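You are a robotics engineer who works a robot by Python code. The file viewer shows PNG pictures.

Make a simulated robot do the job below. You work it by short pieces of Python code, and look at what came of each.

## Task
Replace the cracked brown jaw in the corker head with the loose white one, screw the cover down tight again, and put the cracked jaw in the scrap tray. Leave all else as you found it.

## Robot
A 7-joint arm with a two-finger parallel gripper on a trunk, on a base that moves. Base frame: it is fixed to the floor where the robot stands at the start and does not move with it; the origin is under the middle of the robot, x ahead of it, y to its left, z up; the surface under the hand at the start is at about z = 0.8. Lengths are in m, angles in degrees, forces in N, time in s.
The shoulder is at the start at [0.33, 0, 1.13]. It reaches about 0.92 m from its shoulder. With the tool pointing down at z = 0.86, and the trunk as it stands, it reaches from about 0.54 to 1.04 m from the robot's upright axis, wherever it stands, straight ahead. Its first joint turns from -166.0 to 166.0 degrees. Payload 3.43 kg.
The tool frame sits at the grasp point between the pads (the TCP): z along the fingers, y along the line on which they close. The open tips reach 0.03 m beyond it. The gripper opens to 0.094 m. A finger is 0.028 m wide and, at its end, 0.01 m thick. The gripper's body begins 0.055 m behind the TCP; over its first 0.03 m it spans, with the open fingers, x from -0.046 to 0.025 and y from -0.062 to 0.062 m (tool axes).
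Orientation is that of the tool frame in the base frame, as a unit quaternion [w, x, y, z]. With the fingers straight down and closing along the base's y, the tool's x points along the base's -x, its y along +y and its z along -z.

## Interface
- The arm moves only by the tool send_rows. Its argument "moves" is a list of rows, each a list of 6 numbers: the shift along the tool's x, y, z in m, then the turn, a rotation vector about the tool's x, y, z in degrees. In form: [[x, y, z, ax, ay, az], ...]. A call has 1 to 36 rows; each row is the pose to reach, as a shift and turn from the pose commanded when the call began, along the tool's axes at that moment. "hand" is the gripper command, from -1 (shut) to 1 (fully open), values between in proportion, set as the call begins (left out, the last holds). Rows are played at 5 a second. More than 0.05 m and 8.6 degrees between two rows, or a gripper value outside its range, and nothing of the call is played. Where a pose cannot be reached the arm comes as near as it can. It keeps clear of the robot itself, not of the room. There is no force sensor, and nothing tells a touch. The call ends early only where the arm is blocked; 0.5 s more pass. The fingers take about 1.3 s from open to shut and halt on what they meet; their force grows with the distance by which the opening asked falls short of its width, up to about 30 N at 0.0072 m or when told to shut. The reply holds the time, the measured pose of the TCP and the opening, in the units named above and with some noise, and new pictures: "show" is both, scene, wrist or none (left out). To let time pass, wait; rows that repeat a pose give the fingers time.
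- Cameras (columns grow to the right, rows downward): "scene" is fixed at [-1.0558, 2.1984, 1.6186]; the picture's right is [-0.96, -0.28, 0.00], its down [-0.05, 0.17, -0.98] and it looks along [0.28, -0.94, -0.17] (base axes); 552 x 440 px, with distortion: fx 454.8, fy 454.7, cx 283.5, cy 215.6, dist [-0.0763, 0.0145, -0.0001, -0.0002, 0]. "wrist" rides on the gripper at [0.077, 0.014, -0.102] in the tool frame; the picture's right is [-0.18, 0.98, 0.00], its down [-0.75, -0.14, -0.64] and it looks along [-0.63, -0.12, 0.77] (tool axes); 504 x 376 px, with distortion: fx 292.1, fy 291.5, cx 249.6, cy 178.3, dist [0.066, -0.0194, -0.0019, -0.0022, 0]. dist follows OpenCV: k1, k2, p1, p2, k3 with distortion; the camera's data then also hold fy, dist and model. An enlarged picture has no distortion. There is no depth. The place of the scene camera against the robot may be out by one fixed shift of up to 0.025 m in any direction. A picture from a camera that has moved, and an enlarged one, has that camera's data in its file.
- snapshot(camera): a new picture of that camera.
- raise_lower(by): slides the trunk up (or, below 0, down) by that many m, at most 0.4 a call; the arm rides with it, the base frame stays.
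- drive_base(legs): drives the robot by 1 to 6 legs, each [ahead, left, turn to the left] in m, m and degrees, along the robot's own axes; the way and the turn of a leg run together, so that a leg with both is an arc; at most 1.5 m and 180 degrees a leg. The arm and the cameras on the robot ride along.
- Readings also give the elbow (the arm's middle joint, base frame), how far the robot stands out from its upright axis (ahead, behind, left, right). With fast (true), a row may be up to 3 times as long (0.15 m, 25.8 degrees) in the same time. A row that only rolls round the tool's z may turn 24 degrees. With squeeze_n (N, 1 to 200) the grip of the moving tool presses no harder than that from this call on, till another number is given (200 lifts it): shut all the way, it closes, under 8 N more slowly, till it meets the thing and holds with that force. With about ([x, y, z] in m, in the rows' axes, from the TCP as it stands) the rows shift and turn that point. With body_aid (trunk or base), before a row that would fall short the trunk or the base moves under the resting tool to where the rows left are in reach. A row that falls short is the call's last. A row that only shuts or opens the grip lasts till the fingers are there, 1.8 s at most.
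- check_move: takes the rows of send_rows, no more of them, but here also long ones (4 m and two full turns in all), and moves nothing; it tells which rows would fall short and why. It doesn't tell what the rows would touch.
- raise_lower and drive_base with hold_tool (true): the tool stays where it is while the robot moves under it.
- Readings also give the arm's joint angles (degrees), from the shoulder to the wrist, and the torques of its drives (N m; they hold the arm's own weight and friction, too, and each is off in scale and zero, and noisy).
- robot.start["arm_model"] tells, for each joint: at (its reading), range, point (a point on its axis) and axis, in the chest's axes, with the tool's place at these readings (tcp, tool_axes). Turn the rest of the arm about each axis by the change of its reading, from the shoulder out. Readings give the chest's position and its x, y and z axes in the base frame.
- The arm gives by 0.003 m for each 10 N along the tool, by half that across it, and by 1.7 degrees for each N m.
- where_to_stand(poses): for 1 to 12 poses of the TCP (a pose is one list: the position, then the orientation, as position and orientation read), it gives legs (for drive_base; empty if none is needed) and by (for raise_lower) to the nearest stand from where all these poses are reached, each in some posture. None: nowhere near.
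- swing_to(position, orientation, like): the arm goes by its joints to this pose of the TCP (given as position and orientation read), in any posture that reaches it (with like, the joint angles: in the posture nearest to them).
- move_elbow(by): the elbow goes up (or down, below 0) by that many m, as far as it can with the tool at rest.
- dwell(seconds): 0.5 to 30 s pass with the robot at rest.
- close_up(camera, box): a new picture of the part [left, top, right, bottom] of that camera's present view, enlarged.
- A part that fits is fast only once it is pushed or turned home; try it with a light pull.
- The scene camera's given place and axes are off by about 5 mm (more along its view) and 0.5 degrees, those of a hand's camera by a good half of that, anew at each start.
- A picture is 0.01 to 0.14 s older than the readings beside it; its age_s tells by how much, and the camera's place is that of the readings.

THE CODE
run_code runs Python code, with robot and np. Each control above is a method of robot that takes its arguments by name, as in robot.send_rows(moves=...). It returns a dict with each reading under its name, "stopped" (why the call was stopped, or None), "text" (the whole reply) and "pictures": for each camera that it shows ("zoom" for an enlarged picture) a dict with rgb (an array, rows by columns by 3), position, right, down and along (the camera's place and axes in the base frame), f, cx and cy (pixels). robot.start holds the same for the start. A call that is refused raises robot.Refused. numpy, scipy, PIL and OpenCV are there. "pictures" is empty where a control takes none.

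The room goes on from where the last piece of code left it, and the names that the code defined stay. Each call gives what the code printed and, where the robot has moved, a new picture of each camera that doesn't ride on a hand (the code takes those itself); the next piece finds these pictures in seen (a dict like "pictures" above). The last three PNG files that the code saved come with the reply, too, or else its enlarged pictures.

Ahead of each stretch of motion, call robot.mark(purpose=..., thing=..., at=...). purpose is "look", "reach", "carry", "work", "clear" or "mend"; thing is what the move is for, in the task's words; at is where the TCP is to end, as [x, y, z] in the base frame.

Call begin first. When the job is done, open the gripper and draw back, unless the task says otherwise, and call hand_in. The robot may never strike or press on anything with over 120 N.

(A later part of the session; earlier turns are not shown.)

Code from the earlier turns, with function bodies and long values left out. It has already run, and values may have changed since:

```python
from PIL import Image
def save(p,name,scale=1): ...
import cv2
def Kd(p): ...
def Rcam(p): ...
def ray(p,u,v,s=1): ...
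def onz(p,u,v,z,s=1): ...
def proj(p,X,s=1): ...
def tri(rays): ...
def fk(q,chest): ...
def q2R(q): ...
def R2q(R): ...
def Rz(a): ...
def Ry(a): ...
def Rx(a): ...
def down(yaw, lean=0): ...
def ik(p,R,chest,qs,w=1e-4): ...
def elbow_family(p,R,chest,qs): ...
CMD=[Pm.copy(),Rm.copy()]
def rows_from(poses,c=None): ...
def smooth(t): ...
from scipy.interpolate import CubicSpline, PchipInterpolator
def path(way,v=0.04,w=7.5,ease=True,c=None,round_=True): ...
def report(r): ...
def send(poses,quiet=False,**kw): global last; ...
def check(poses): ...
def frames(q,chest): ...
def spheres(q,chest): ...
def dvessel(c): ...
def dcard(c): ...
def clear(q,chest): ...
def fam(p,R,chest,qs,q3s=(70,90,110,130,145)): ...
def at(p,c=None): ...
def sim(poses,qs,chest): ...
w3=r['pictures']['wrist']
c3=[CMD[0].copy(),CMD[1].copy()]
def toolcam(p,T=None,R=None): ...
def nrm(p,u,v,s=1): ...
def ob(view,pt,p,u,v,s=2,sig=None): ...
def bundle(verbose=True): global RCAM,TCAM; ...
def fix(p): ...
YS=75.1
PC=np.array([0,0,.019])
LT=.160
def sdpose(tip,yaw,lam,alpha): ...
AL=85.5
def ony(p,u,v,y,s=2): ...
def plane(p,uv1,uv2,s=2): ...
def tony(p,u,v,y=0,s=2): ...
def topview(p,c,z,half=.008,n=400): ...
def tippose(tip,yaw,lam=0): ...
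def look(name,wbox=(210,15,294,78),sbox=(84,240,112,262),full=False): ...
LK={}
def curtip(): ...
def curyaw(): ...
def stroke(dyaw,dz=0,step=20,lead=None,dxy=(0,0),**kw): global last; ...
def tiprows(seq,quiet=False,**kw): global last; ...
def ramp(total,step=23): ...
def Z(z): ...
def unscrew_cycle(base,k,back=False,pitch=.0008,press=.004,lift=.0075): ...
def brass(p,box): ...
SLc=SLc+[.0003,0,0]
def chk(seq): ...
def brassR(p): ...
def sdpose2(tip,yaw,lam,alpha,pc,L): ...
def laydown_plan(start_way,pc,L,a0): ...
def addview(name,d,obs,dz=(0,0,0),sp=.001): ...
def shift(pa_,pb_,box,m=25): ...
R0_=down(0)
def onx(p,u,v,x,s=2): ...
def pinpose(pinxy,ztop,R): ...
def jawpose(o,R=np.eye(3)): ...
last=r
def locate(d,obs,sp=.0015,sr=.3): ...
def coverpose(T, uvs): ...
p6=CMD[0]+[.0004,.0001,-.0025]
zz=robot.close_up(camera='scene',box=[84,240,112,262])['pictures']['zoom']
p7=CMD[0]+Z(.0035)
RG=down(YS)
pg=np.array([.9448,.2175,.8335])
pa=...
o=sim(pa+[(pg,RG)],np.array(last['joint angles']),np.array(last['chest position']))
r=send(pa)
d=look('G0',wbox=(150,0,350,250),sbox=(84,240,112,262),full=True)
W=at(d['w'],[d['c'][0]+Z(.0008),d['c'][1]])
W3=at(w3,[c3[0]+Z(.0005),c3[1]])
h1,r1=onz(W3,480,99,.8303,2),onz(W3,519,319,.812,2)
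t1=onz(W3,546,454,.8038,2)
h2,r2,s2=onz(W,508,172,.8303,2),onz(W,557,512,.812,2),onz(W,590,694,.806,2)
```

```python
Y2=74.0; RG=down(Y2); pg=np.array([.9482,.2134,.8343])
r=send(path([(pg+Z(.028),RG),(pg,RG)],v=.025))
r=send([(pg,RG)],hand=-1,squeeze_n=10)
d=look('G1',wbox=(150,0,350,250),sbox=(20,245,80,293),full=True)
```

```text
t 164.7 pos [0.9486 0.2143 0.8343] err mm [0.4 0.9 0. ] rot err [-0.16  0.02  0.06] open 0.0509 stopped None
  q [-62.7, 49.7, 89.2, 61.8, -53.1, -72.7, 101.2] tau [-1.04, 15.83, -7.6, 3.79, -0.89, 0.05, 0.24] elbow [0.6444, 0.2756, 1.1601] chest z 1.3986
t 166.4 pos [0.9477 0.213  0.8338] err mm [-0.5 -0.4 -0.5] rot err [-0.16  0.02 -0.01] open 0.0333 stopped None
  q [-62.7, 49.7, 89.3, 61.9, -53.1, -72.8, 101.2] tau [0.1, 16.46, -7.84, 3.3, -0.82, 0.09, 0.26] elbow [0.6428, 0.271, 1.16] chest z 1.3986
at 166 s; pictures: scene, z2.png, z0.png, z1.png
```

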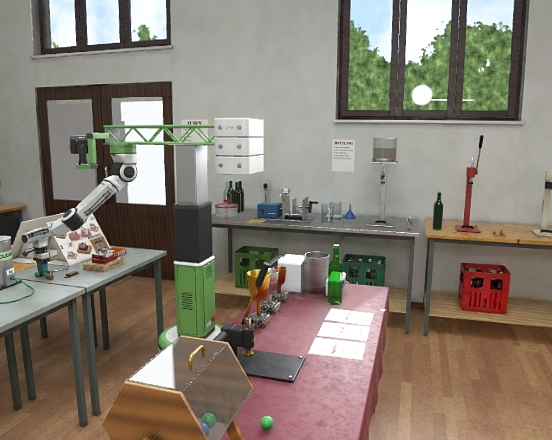

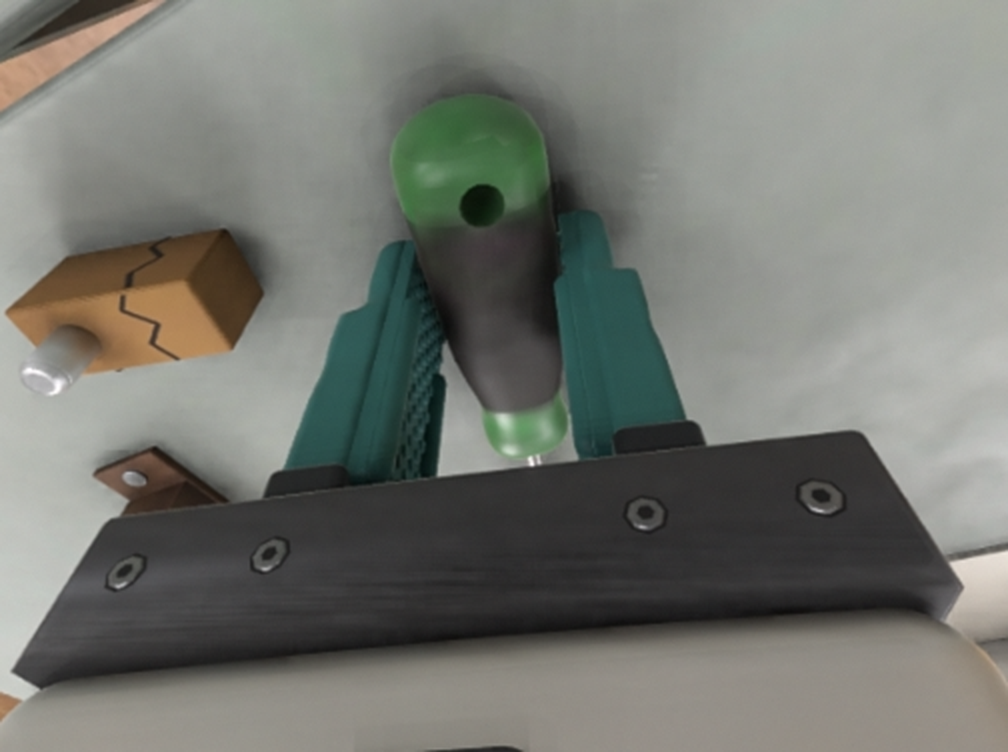

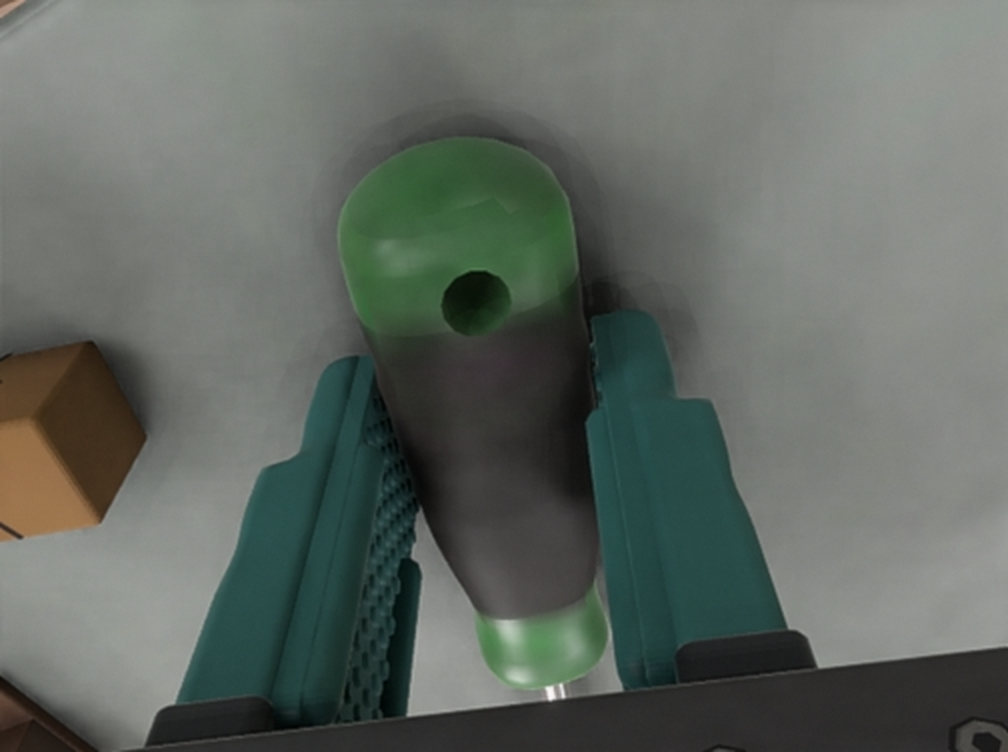

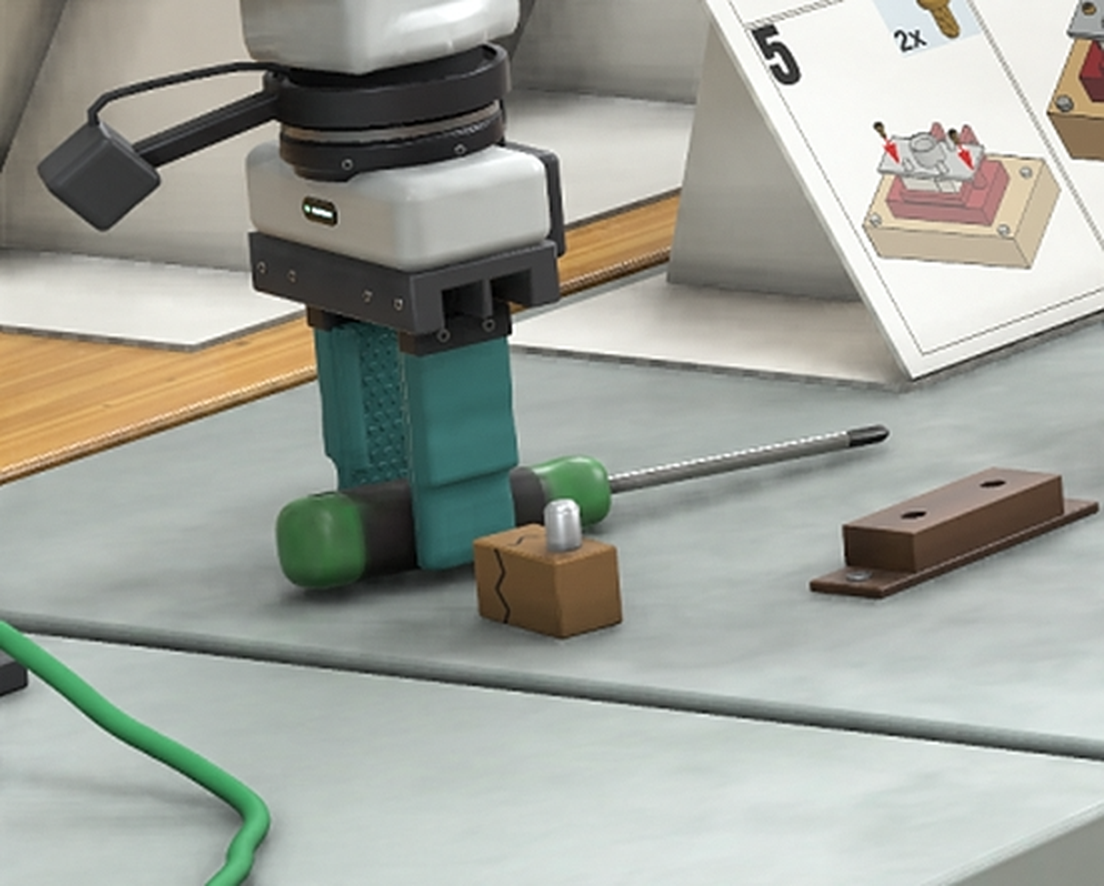

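```python
tip0=CMD[0]+CMD[1]@(PC+LT*np.array([-.997,0,.078])); print(tip0)
way=[sdpose(tip0+[-.003,-.002,.031],Y2-2,-3,AL),sdpose([.875,.042,.845],45,-22,AL),sdpose([.826,.0156,.823],0,-45,AL)]
pa=path(way,v=.035)
way=[sdpose([.812,.0156,.820],0,-45,AL)]
for t in np.linspace(0,1,7)[1:]:
    way.append(sdpose([.812+.001*t,.0156,.820+.003*t],0,-45*(1-t),AL+(7-AL)*t))
way.append((np.array([.8135,.0156,1.0061]),down(0)))
pb=path(way,v=.02,w=5,c=pa[-1])
o=sim(pa+pb,np.array(last['joint angles']),np.array(last['chest position'])); print(len(pa),len(pb))
txt=robot.check_move(moves=rows_from(pa+pb))['text']; print(txt)
if 'every row' in txt:
    robot.mark(purpose='carry',thing='screwdriver',at=[float(x) for x in pb[-1][0]])
    r=send(pa+pb)
    d=look('G2',wbox=(210,25,294,88),sbox=(68,238,104,268),full=True)
    print(proj(toolcam(d['w']),[[0,0,.18],[0,0,.19]],2))
```

```text
[0.9042 0.0601 0.8028]
min vessel (0.042, 'cam') min card (0.074, 'body') err 0.0 end q [-58.  73. 110. 117. -66. -81. 116.]
13 12
every row is in reach
t 171.8 pos [0.8136 0.0155 1.0069] err mm [ 0.1 -0.1  0.8] rot err [ 0.   -0.23 -0.23] open 0.0319 stopped None
  q [-56.9, 74.9, 111.0, 116.7, -66.5, -78.8, 115.2] tau [-0.61, 13.59, -8.7, 2.42, -1.41, -0.21, 0.38] elbow [0.7059, 0.3195, 1.2914] chest z 1.3992
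[[478.6285 280.5681]
 [479.0162 241.9174]]
at 172 s; pictures: scene, z2.png, z0.png, z1.png
```

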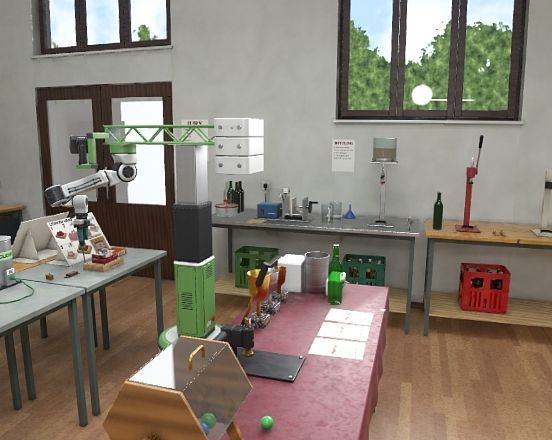

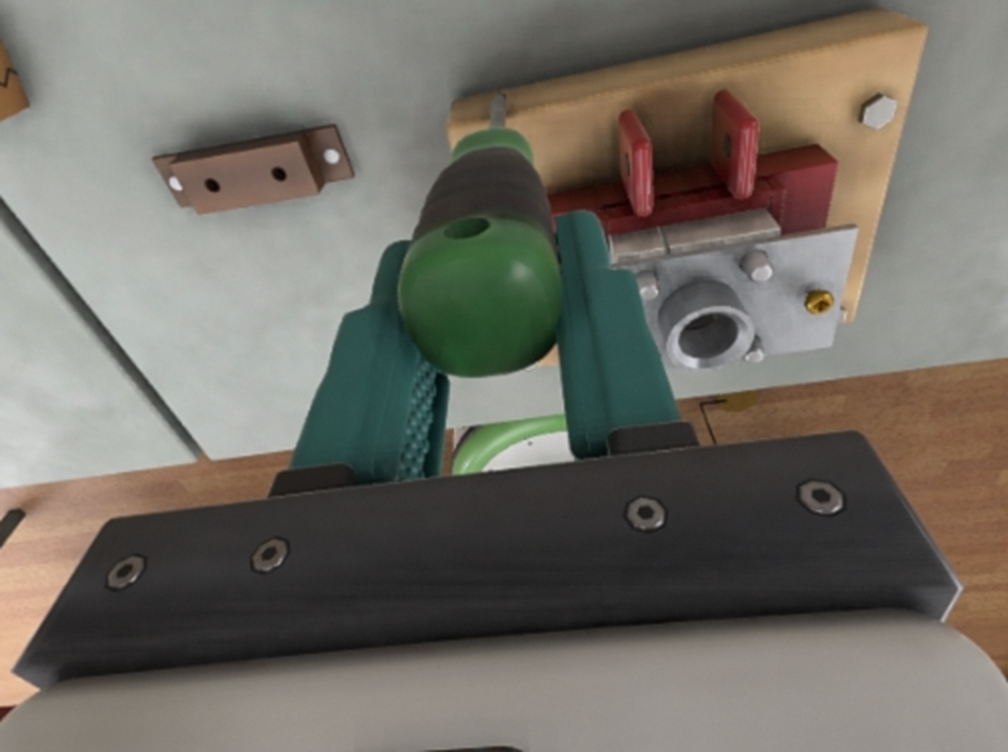

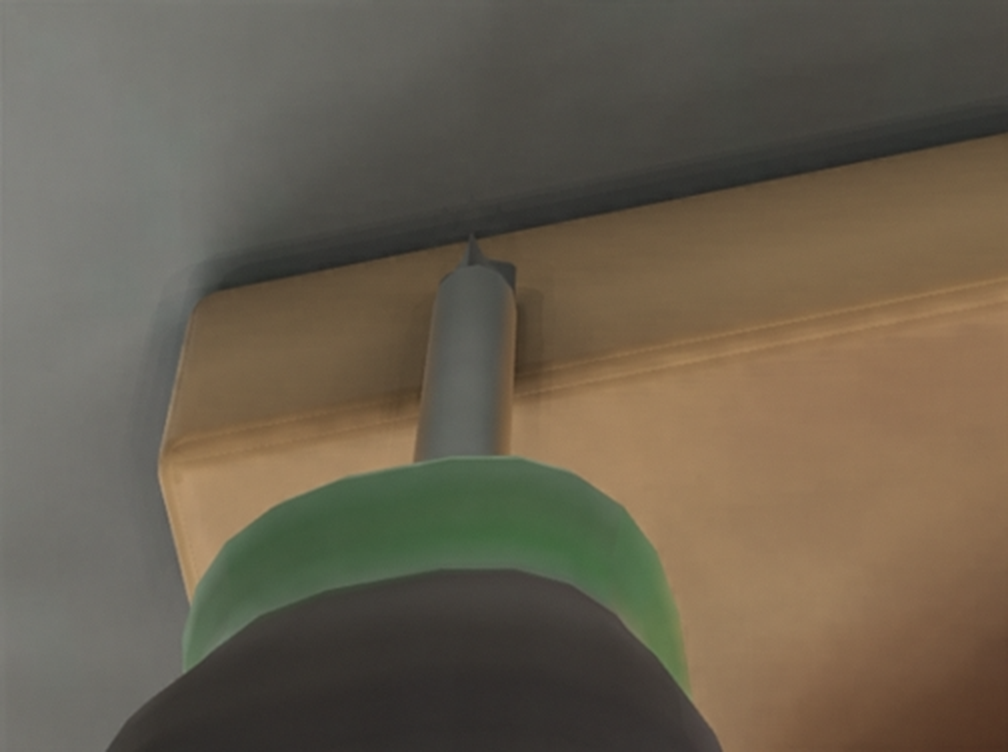

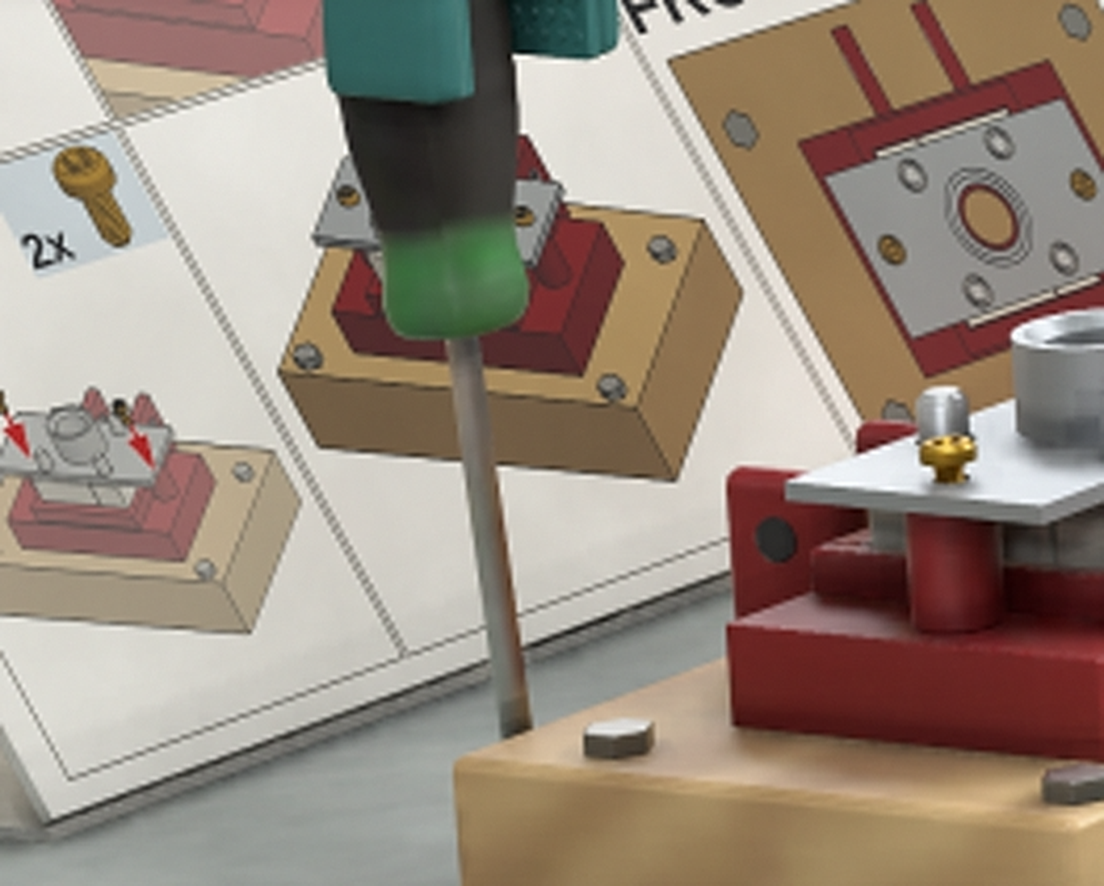

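```python
dd=LK['D5']; Wd=at(dd['w'],[dd['c'][0]+[.0007,-.0005,.004],dd['c'][1]])
cl=onz(Wd,116,391,.8972,2); cr=onz(Wd,873,272,.8972,2); print(cl,cr)
zR=robot.close_up(camera='wrist',box=[380,130,440,175])['pictures']['zoom']
WR=at(zR); 
cr2=onz(at(d['f']),819,303,.8972,2)
Image.fromarray(np.hstack([topview(Wd,cl,.8972,.007),topview(Wd,cr,.8972,.007),topview(WR,cr2,.8972,.007)])).save('z0.png')
```

```text
[ 0.7252 -0.0092  0.8972] [ 0.7254 -0.1085  0.8972]
at 172 s; pictures: z0.png
```

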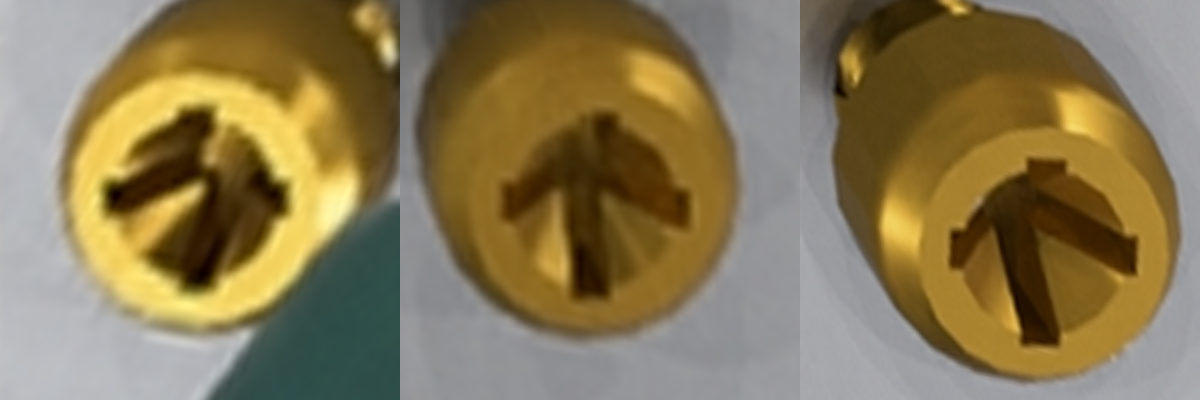

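```python
robot.mark(purpose='carry',thing='screwdriver',at=[.7257,-.0096,1.092])
r=send([(CMD[0]+[.0015,0,0],CMD[1]),(CMD[0]+[.004,0,.001],CMD[1])],hand=-1,squeeze_n=200)
TIP=np.array([.0002,0,.1892])
t0=curtip(); print(t0,SLc)
goal=SLc+[0,.0003,.003+.0065]
fp=PchipInterpolator([0,.3,.55,.85,1],np.array([t0,t0+[.003,0,.07],[.795,.010,.920],goal+[.008,.002,.012],goal]),axis=0)
seq=[(fp(t)-t0,270*t) for t in ramp(270,21)]
print(np.array([s for s,a in seq])+t0); chk(seq)
r=tiprows(seq,fast=True)
d=look('M0')
```

```text
t 172.7 pos [0.818  0.0159 1.008 ] err mm [0.5 0.3 0.9] rot err [ 0.46  0.11 -0.11] open 0.0308 stopped None
  q [-56.3, 75.1, 110.6, 115.7, -67.2, -79.2, 115.7] tau [-0.41, 13.91, -8.85, 2.91, -1.07, 0.0, 0.23] elbow [0.7083, 0.3187, 1.2905] chest z 1.3992
[0.8177 0.0156 0.8179] [ 0.7257 -0.0096  0.8931]
[[ 0.8187  0.0156  0.8288]
 [ 0.82    0.0156  0.8492]
 [ 0.8206  0.0156  0.8672]
 [ 0.8207  0.0156  0.8826]
 [ 0.8193  0.0153  0.8958]
 [ 0.8123  0.0138  0.9088]
 [ 0.802   0.0116  0.918 ]
 [ 0.7908  0.0089  0.9199]
 [ 0.7739  0.0043  0.9193]
 [ 0.7546 -0.0013  0.9179]
 [ 0.7388 -0.0059  0.9159]
 [ 0.731  -0.008   0.913 ]
 [ 0.7265 -0.0091  0.9065]
 [ 0.7257 -0.0093  0.9026]]
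every row is in reach
t 176.0 pos [ 0.7279 -0.0092  1.0913] err mm [ 2.2 -0.1 -0.5] rot err [0.24 0.24 0.16] open 0.0308 stopped None
  q [-60.4, 65.0, 98.1, 137.4, -67.2, -103.2, -166.4] tau [-0.09, 10.77, -8.0, 2.55, -1.22, -0.12, 0.27] elbow [0.6827, 0.3135, 1.2381] chest z 1.399
   ["joints allow a turn about the tool's z of: [120.0, -10.0]"]
at 176 s; pictures: scene, z0.png, z1.png
```

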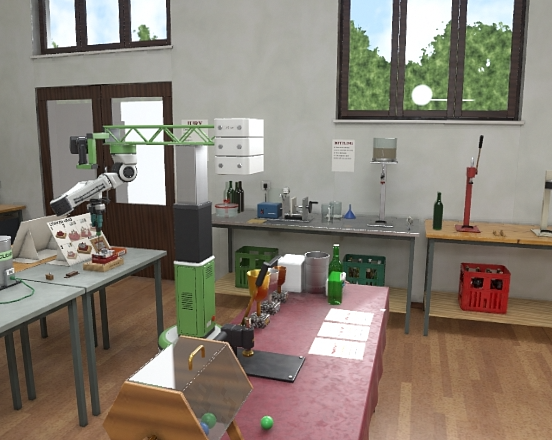

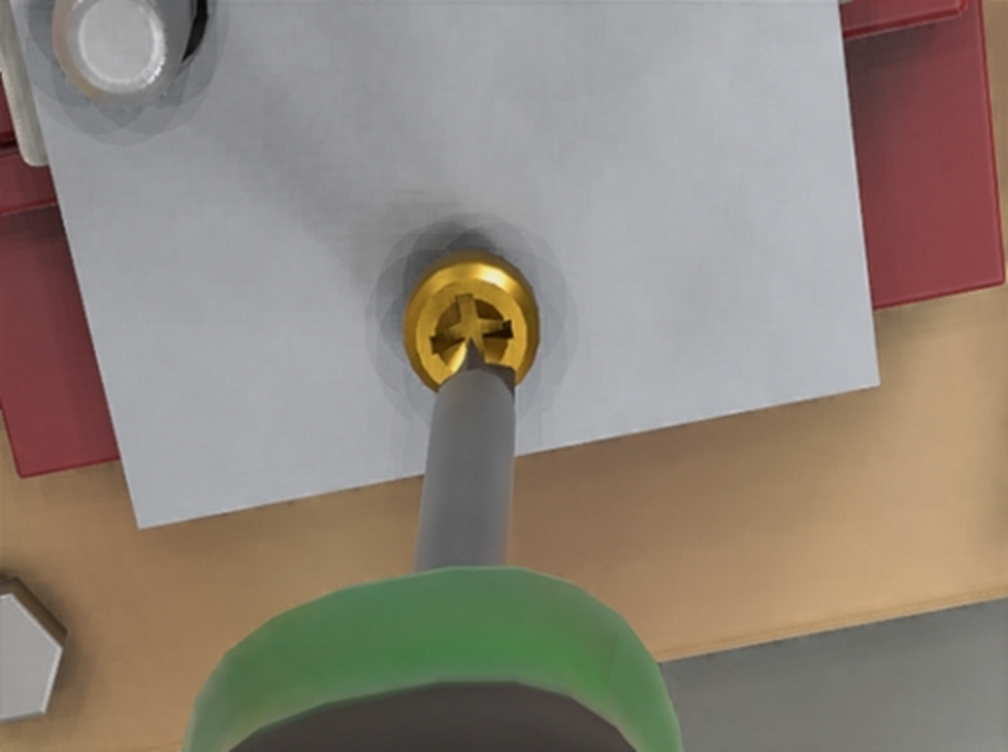

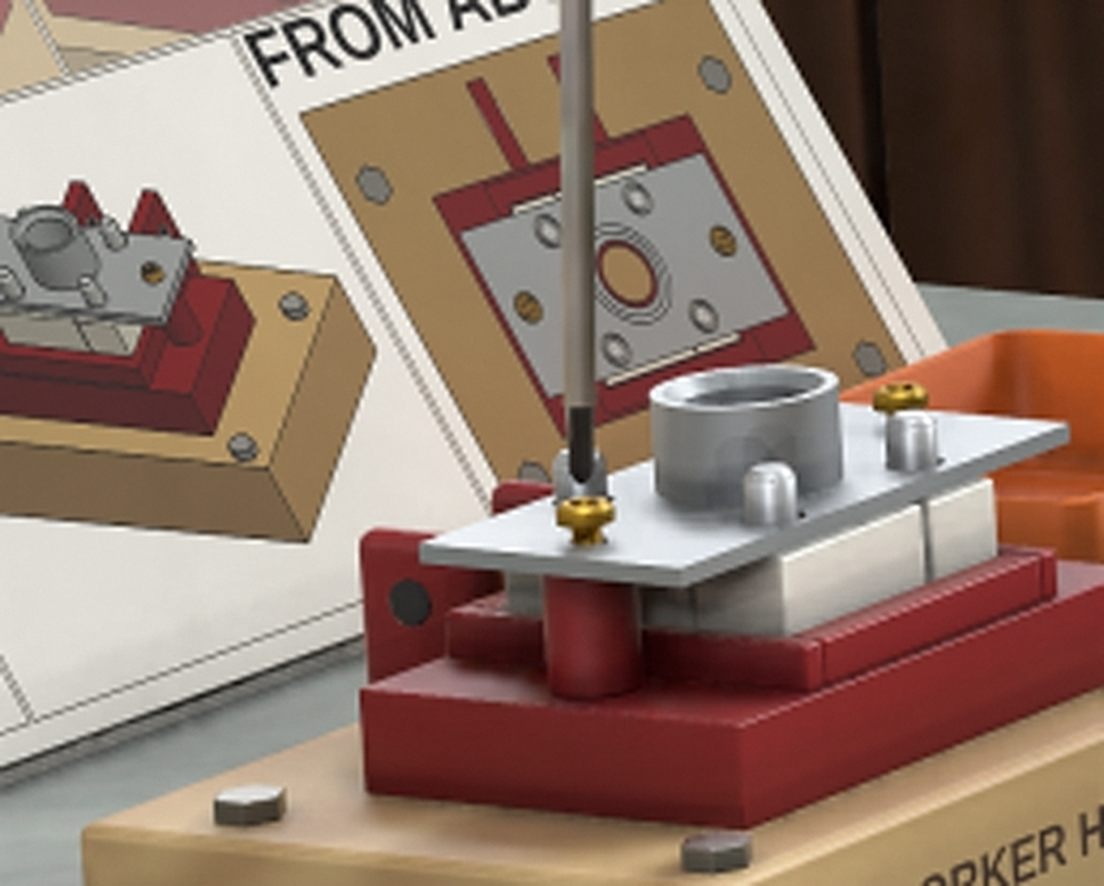

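```python
def tighten_cycle(base,k,back=0,turn=270,pitch=.0008,press=.004,lift=.008,out=True):
    t0=curtip(); zp=base+Z(k*pitch-press); seq=[]; a0=0
    if back:
        up=zp+Z(lift)-t0
        seq+=[(up*t,back*t) for t in ramp(back)]; a0=back
    seq+=[(zp+Z(.004)-t0,a0),(zp-t0,a0)]
    dz=-turn/360*pitch
    seq+=[(zp+Z(dz*t)-t0,a0-turn*t) for t in ramp(turn)]
    if out: seq+=[(zp+Z(dz+.004)-t0,a0-turn),(zp+Z(dz+lift)-t0,a0-turn)]
    return tiprows(seq)
SL2=SLc+[.0002,-.0004,.0009]
robot.mark(purpose='work',thing='left cover screw',at=[float(x) for x in tippose(SL2,0)[0]])
print(brass(d['s'],(550,478,625,555)))
kL=3.75
r=tighten_cycle(SL2,kL); kL-=.75
d=look('M1'); print(kL,brass(d['s'],(550,478,625,555)))
```

```text
(np.float64(585.5), np.float64(517.1), np.float64(499.0), np.float64(542.0), 1895)
t 179.8 pos [ 0.7268 -0.0097  1.0903] err mm [1.1 0.3 0.7] rot err [-0.23  0.    0.  ] open 0.0308 stopped None
  q [-53.6, 85.1, 108.6, 136.9, -73.0, -80.9, 94.7] tau [0.15, 13.09, -8.42, 1.78, -1.14, -0.1, 0.27] elbow [0.7298, 0.3146, 1.3557] chest z 1.4006
   ["joints allow a turn about the tool's z of: [0.0, -280.0]"]
3.0 (np.float64(585.7), np.float64(519.5), np.float64(502.0), np.float64(541.0), 1823)
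at 180 s; pictures: scene, z0.png, z1.png
```

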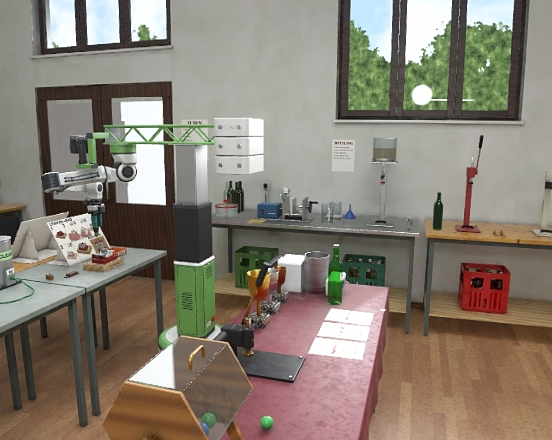

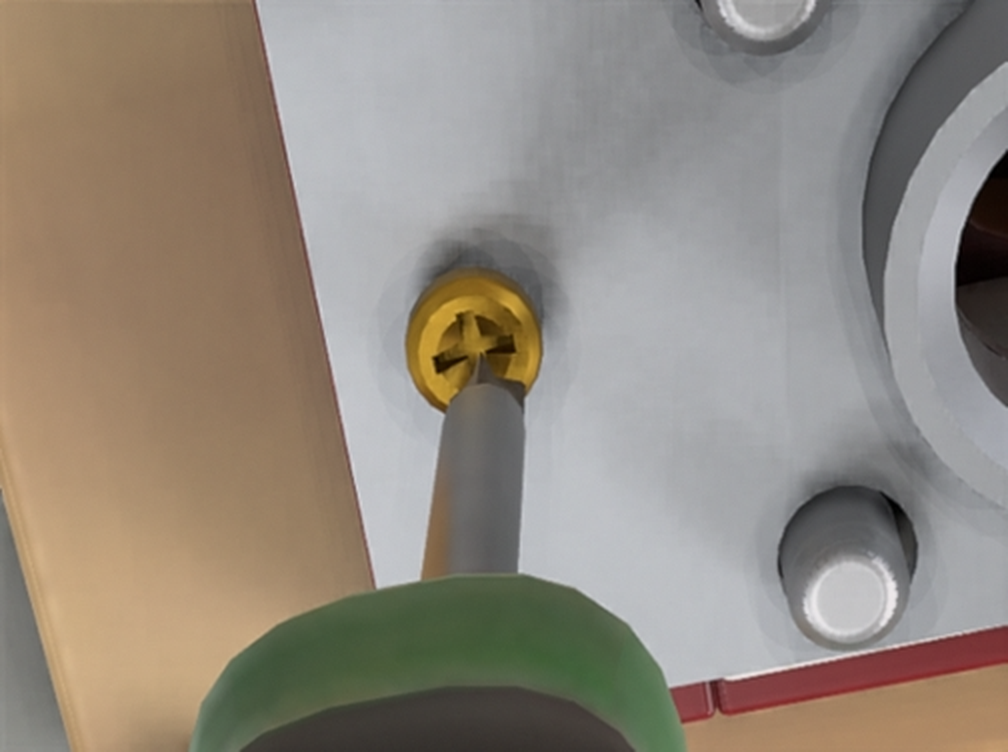

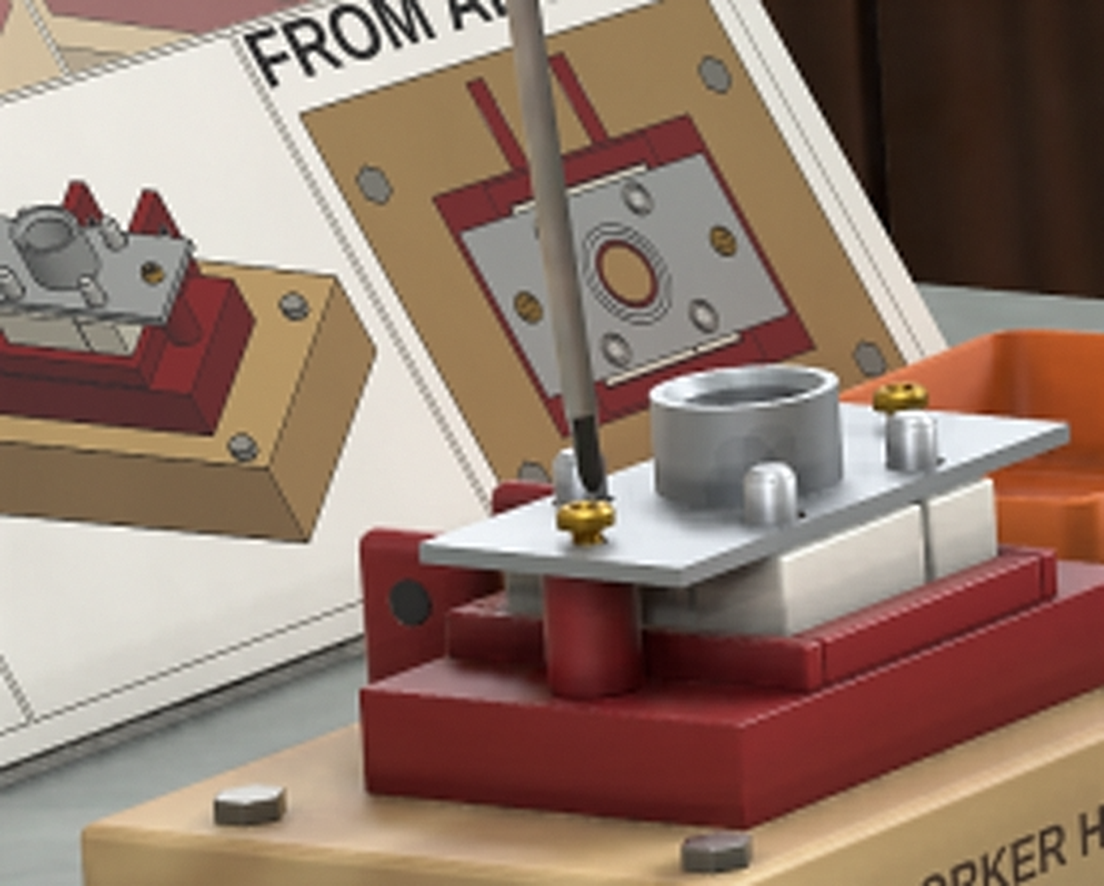

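```python
ims=[LK[k]['f']['rgb'][20:230,170:330] for k in ('L0','R6','G2','M0','M1')]
Image.fromarray(cv2.resize(np.hstack(ims),None,fx=2,fy=2,interpolation=cv2.INTER_CUBIC)).save('z0.png')
zh=robot.close_up(camera='scene',box=[80,205,116,240])['pictures']['zoom']; save(zh,'z1.png',2)
```

```text
at 180 s; pictures: z0.png, z1.png
```

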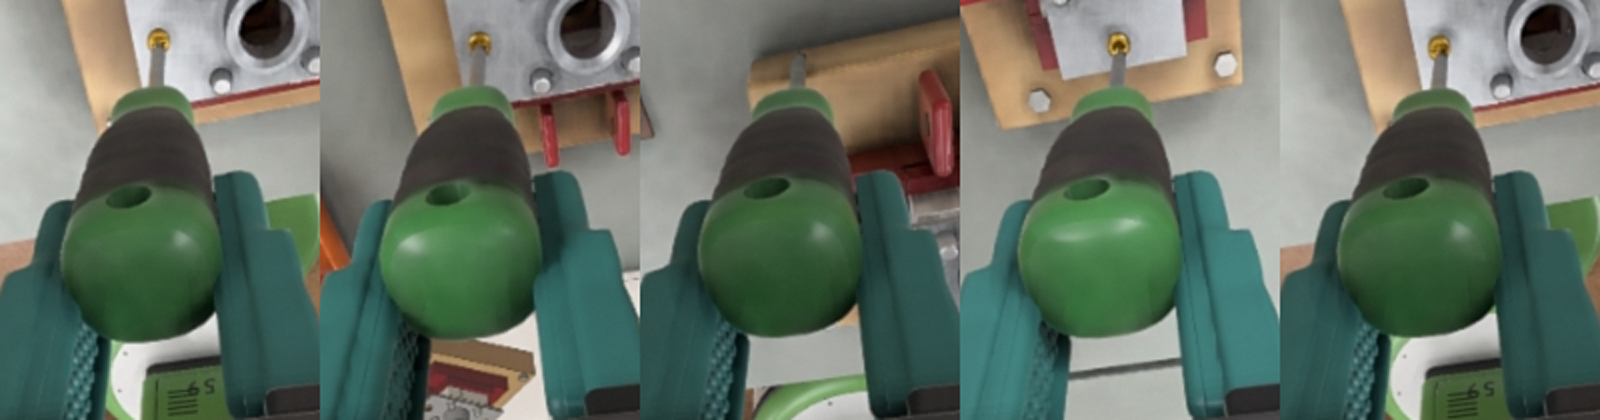

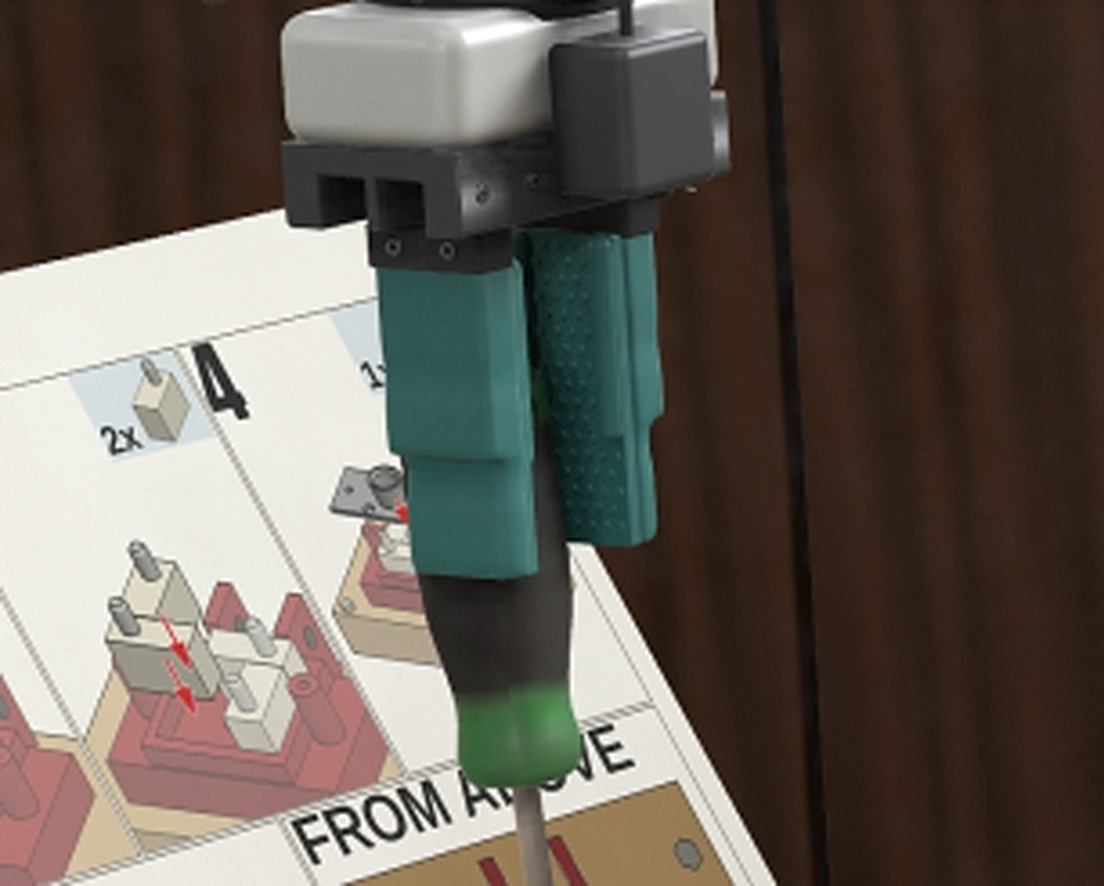

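```python
TIP=np.array([-.0004,.0003,.1892])
prev=502.0
for i in range(2):
    r=tighten_cycle(SL2,kL,back=270,press=.0036,lift=.0078); kL-=.75
    d=look('M%d'%(2+i)); b=brass(d['s'],(550,478,625,555)); print(kL,b)
    drop=b[2]-prev; prev=b[2]
    if r['stopped'] or not(2<drop<5.5): break
save(LK['M2']['w'],'z2.png',2)
```

```text
t 186.3 pos [ 0.7282 -0.0096  1.0896] err mm [1.9 0.1 0.4] rot err [ 0.23  0.23 -0.11] open 0.0308 stopped None
  q [-53.7, 83.9, 107.8, 136.6, -73.0, -82.7, 95.0] tau [-0.13, 12.98, -7.85, 2.29, -1.07, -0.04, 0.25] elbow [0.7308, 0.3131, 1.3519] chest z 1.3991
   ["joints allow a turn about the tool's z of: [0.0, -280.0]"]
2.25 (np.float64(585.7), np.float64(521.7), np.float64(506.0), np.float64(540.0), 1690)
t 192.8 pos [ 0.7272 -0.0101  1.0885] err mm [ 0.9 -0.4 -0.1] rot err [0.11 0.11 0.  ] open 0.0308 stopped None
  q [-53.8, 83.9, 107.9, 136.5, -72.9, -82.5, 95.1] tau [-0.78, 13.32, -8.39, 2.0, -1.16, -0.13, 0.33] elbow [0.7281, 0.313, 1.3483] chest z 1.3986
   ["joints allow a turn about the tool's z of: [0.0, -280.0]"]
1.5 (np.float64(586.0), np.float64(524.4), np.float64(510.0), np.float64(540.0), 1576)
at 193 s; pictures: scene, z0.png, z1.png, z2.png
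```

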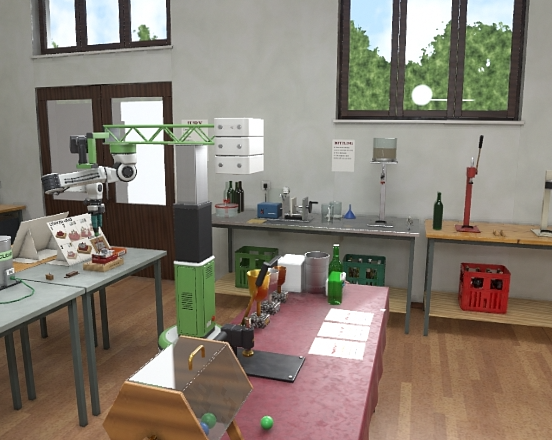

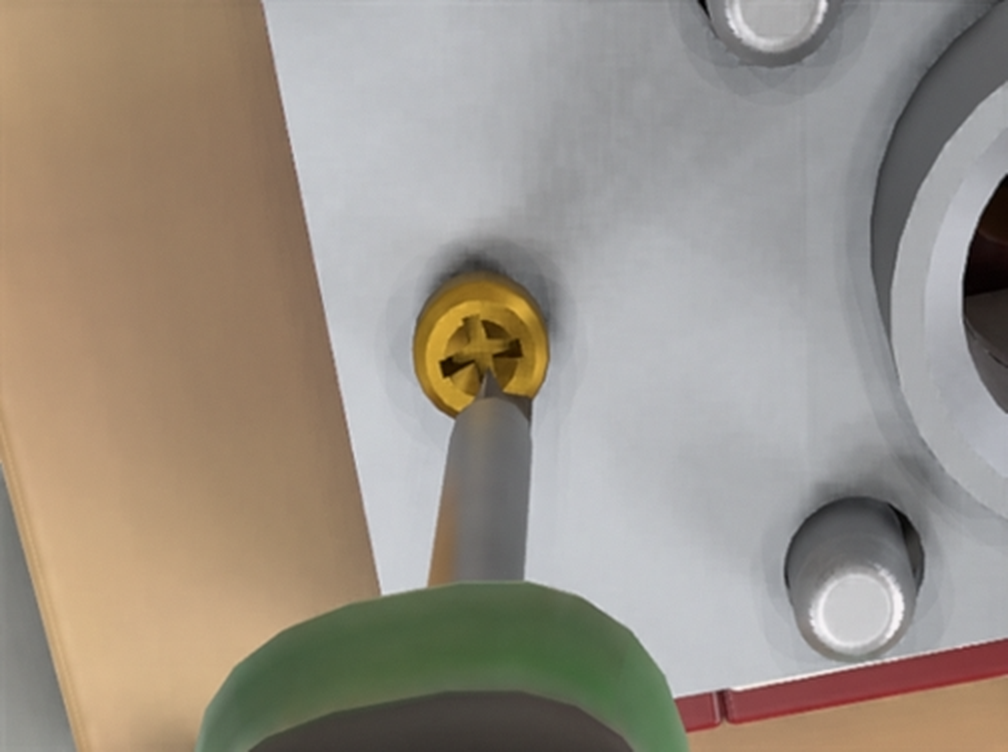

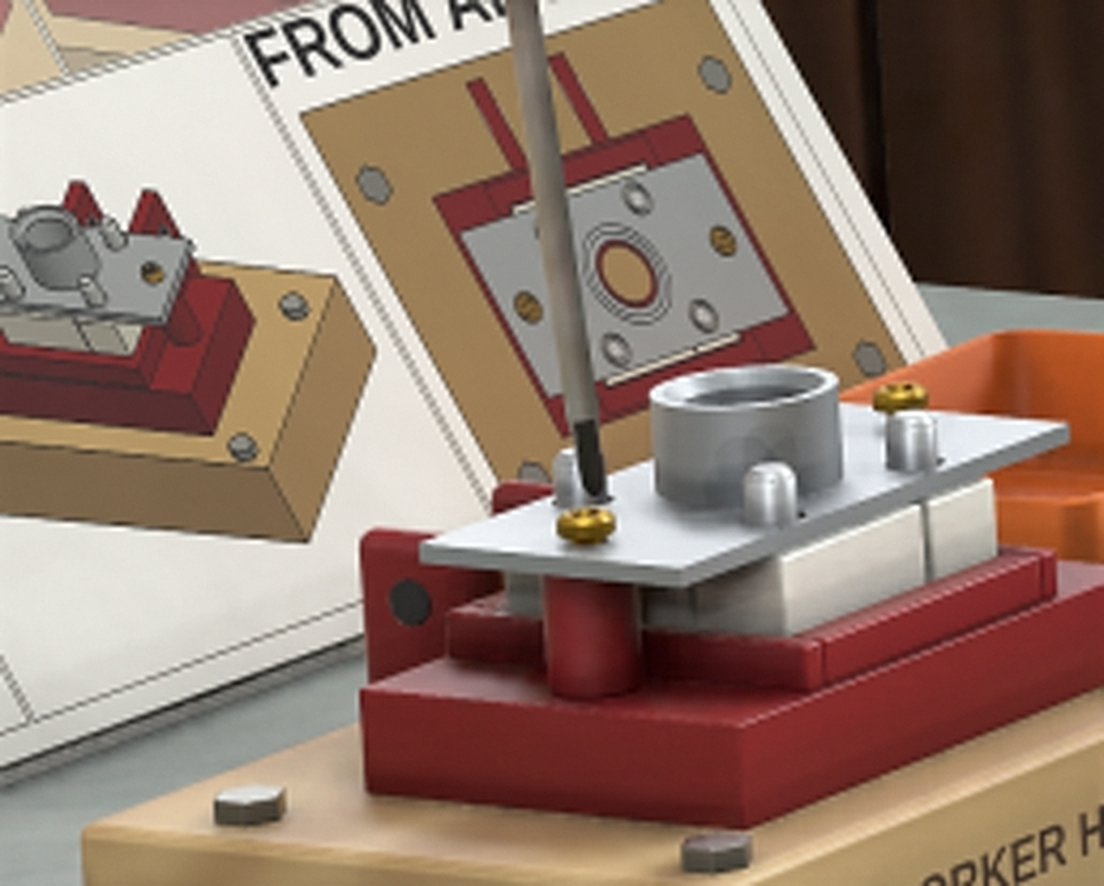

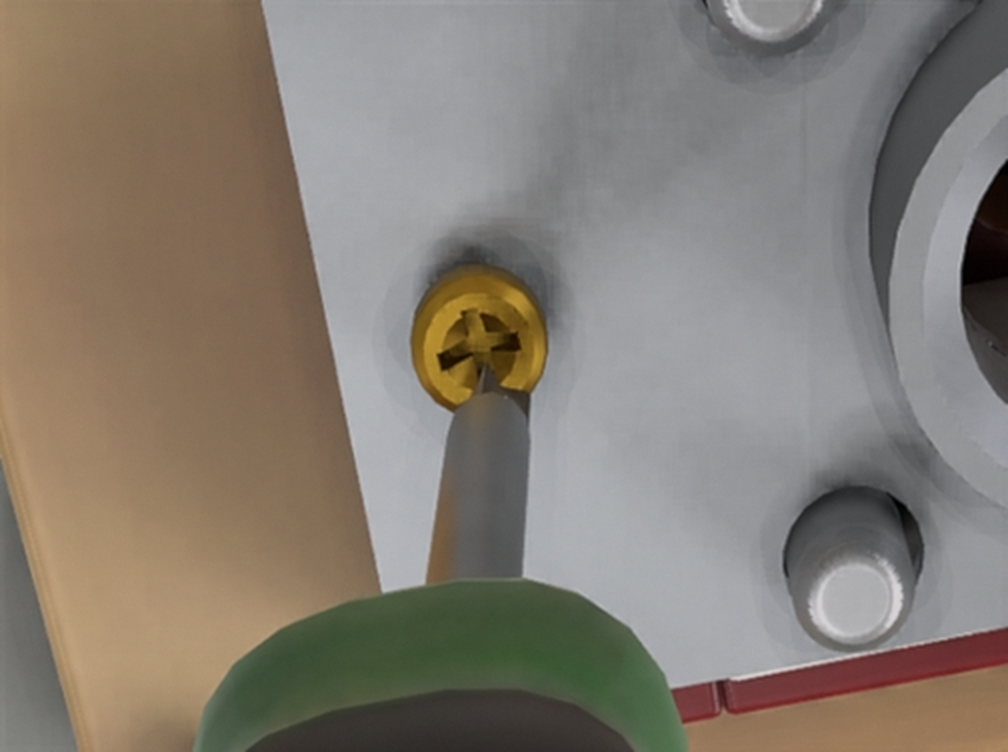

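```python
TIP=np.array([-.0013,.0006,.1892])
r=tighten_cycle(SL2,kL,back=270,press=.0036,lift=.0078); kL-=.75
d=look('M4'); b=brass(d['s'],(550,478,625,555)); print(kL,b)
def headshift(a,b): return shift(a,b,(555,505,618,535),20)
for k in ('L0','L4','L5'): print(k,brass(LK[k]['s'],(550,478,625,555)))
```

```text
t 199.3 pos [ 0.7272 -0.0103  1.0886] err mm [-0.  -0.9  0.6] rot err [ 0.11 -0.11 -0.11] open 0.0308 stopped None
  q [-53.8, 83.4, 108.3, 136.6, -72.0, -82.7, 95.0] tau [0.05, 13.12, -8.33, 2.07, -1.05, -0.04, 0.22] elbow [0.7279, 0.3161, 1.3486] chest z 1.4008
   ["joints allow a turn about the tool's z of: [10.0, -280.0]"]
0.75 (np.float64(585.8), np.float64(527.3), np.float64(514.0), np.float64(541.0), 1442)
L0 (np.float64(586.3), np.float64(531.0), np.float64(518.0), np.float64(544.0), 1371)
L4 (np.float64(585.9), np.float64(528.1), np.float64(515.0), np.float64(541.0), 1429)
L5 (np.float64(585.8), np.float64(525.5), np.float64(511.42), np.float64(540.0), 1515)
at 199 s; pictures: scene, z0.png, z1.png
```

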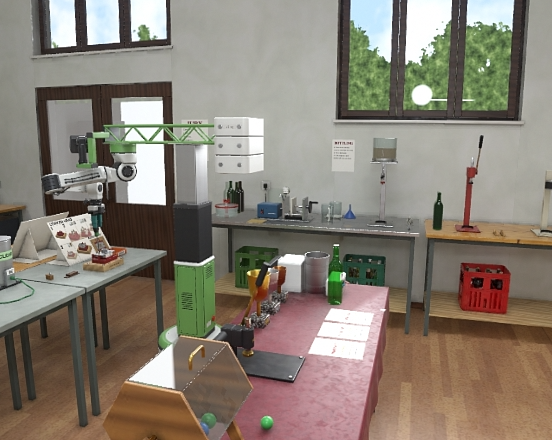

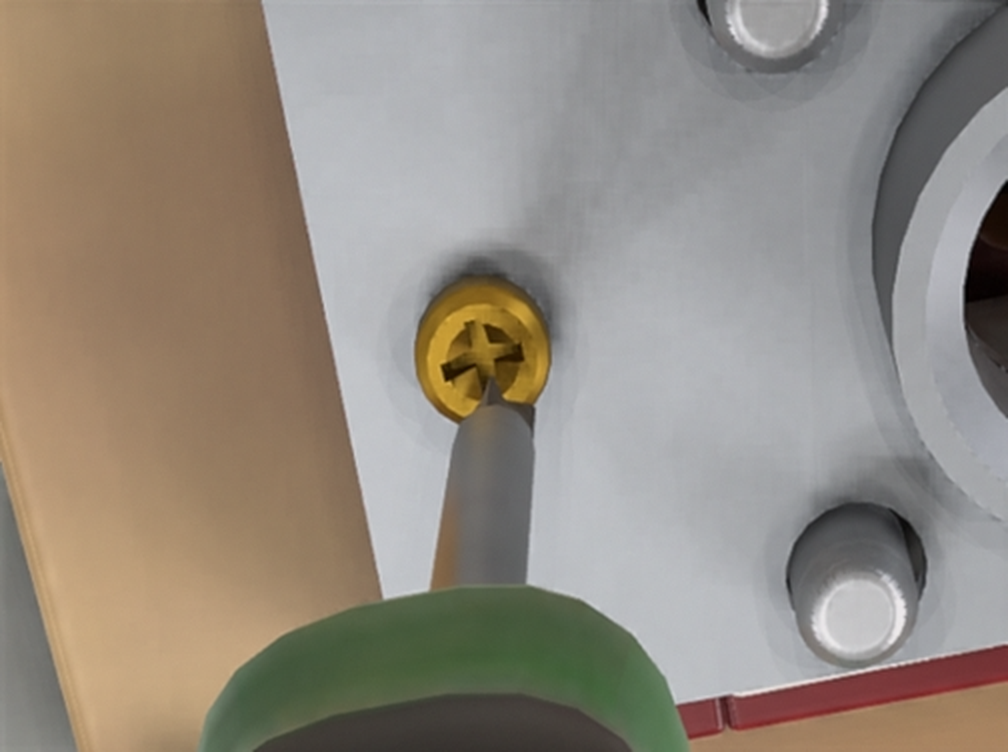

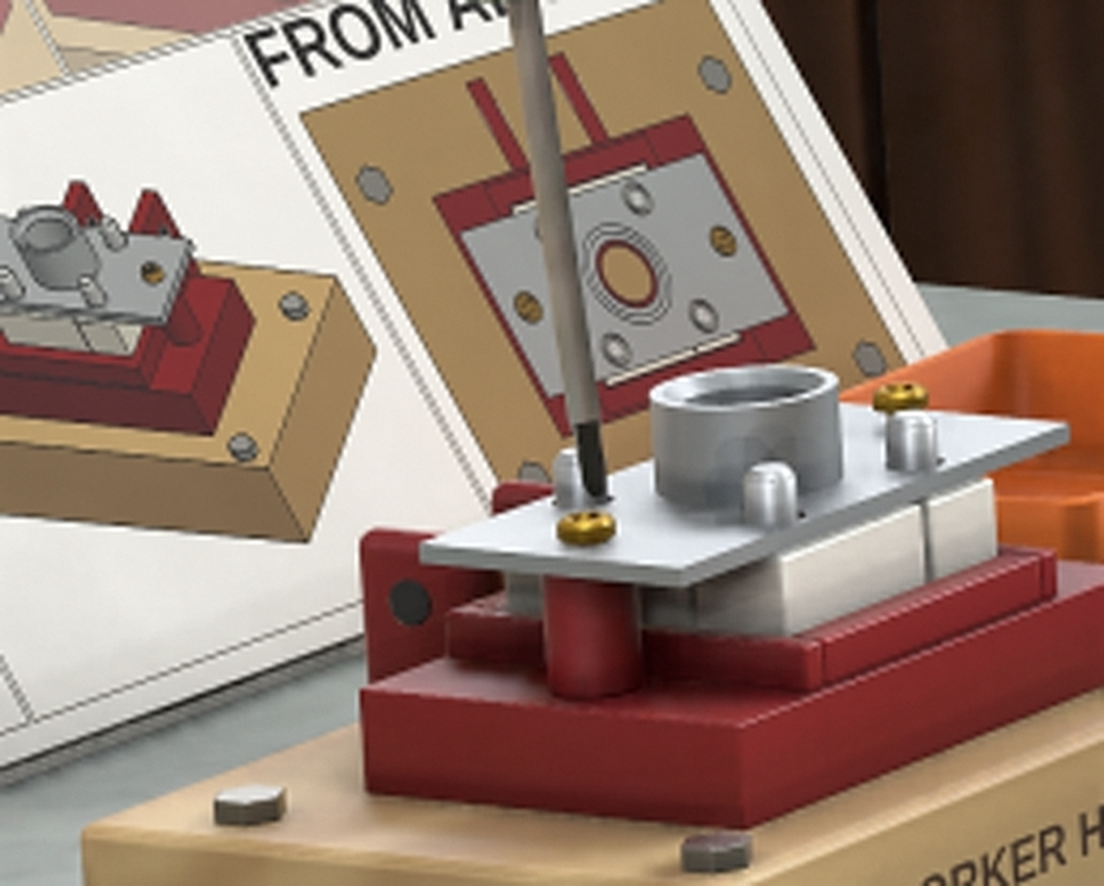

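```python
TIP=np.array([-.002,.0008,.1892]); kL=1.0
r=tighten_cycle(SL2,kL,back=270,press=.0038,lift=.0078,out=False); kL-=.75
d=look('M5'); b=brass(d['s'],(550,478,625,555)); print(kL,b)
```

```text
t 205.3 pos [ 0.7286 -0.0102  1.0801] err mm [ 0.7 -1.   0.5] rot err [ 0.34 -0.34 -0.11] open 0.0308 stopped None
  q [-53.1, 84.6, 110.2, 136.0, -71.1, -80.4, 94.4] tau [-0.17, 11.9, -7.11, 2.5, -1.33, 0.07, 0.35] elbow [0.7309, 0.3106, 1.3547] chest z 1.4004
   ["joints allow a turn about the tool's z of: [0.0, -280.0]"]
0.25 (np.float64(586.5), np.float64(531.4), np.float64(519.0), np.float64(543.0), 1221)
at 205 s; pictures: scene, z0.png, z1.png
```

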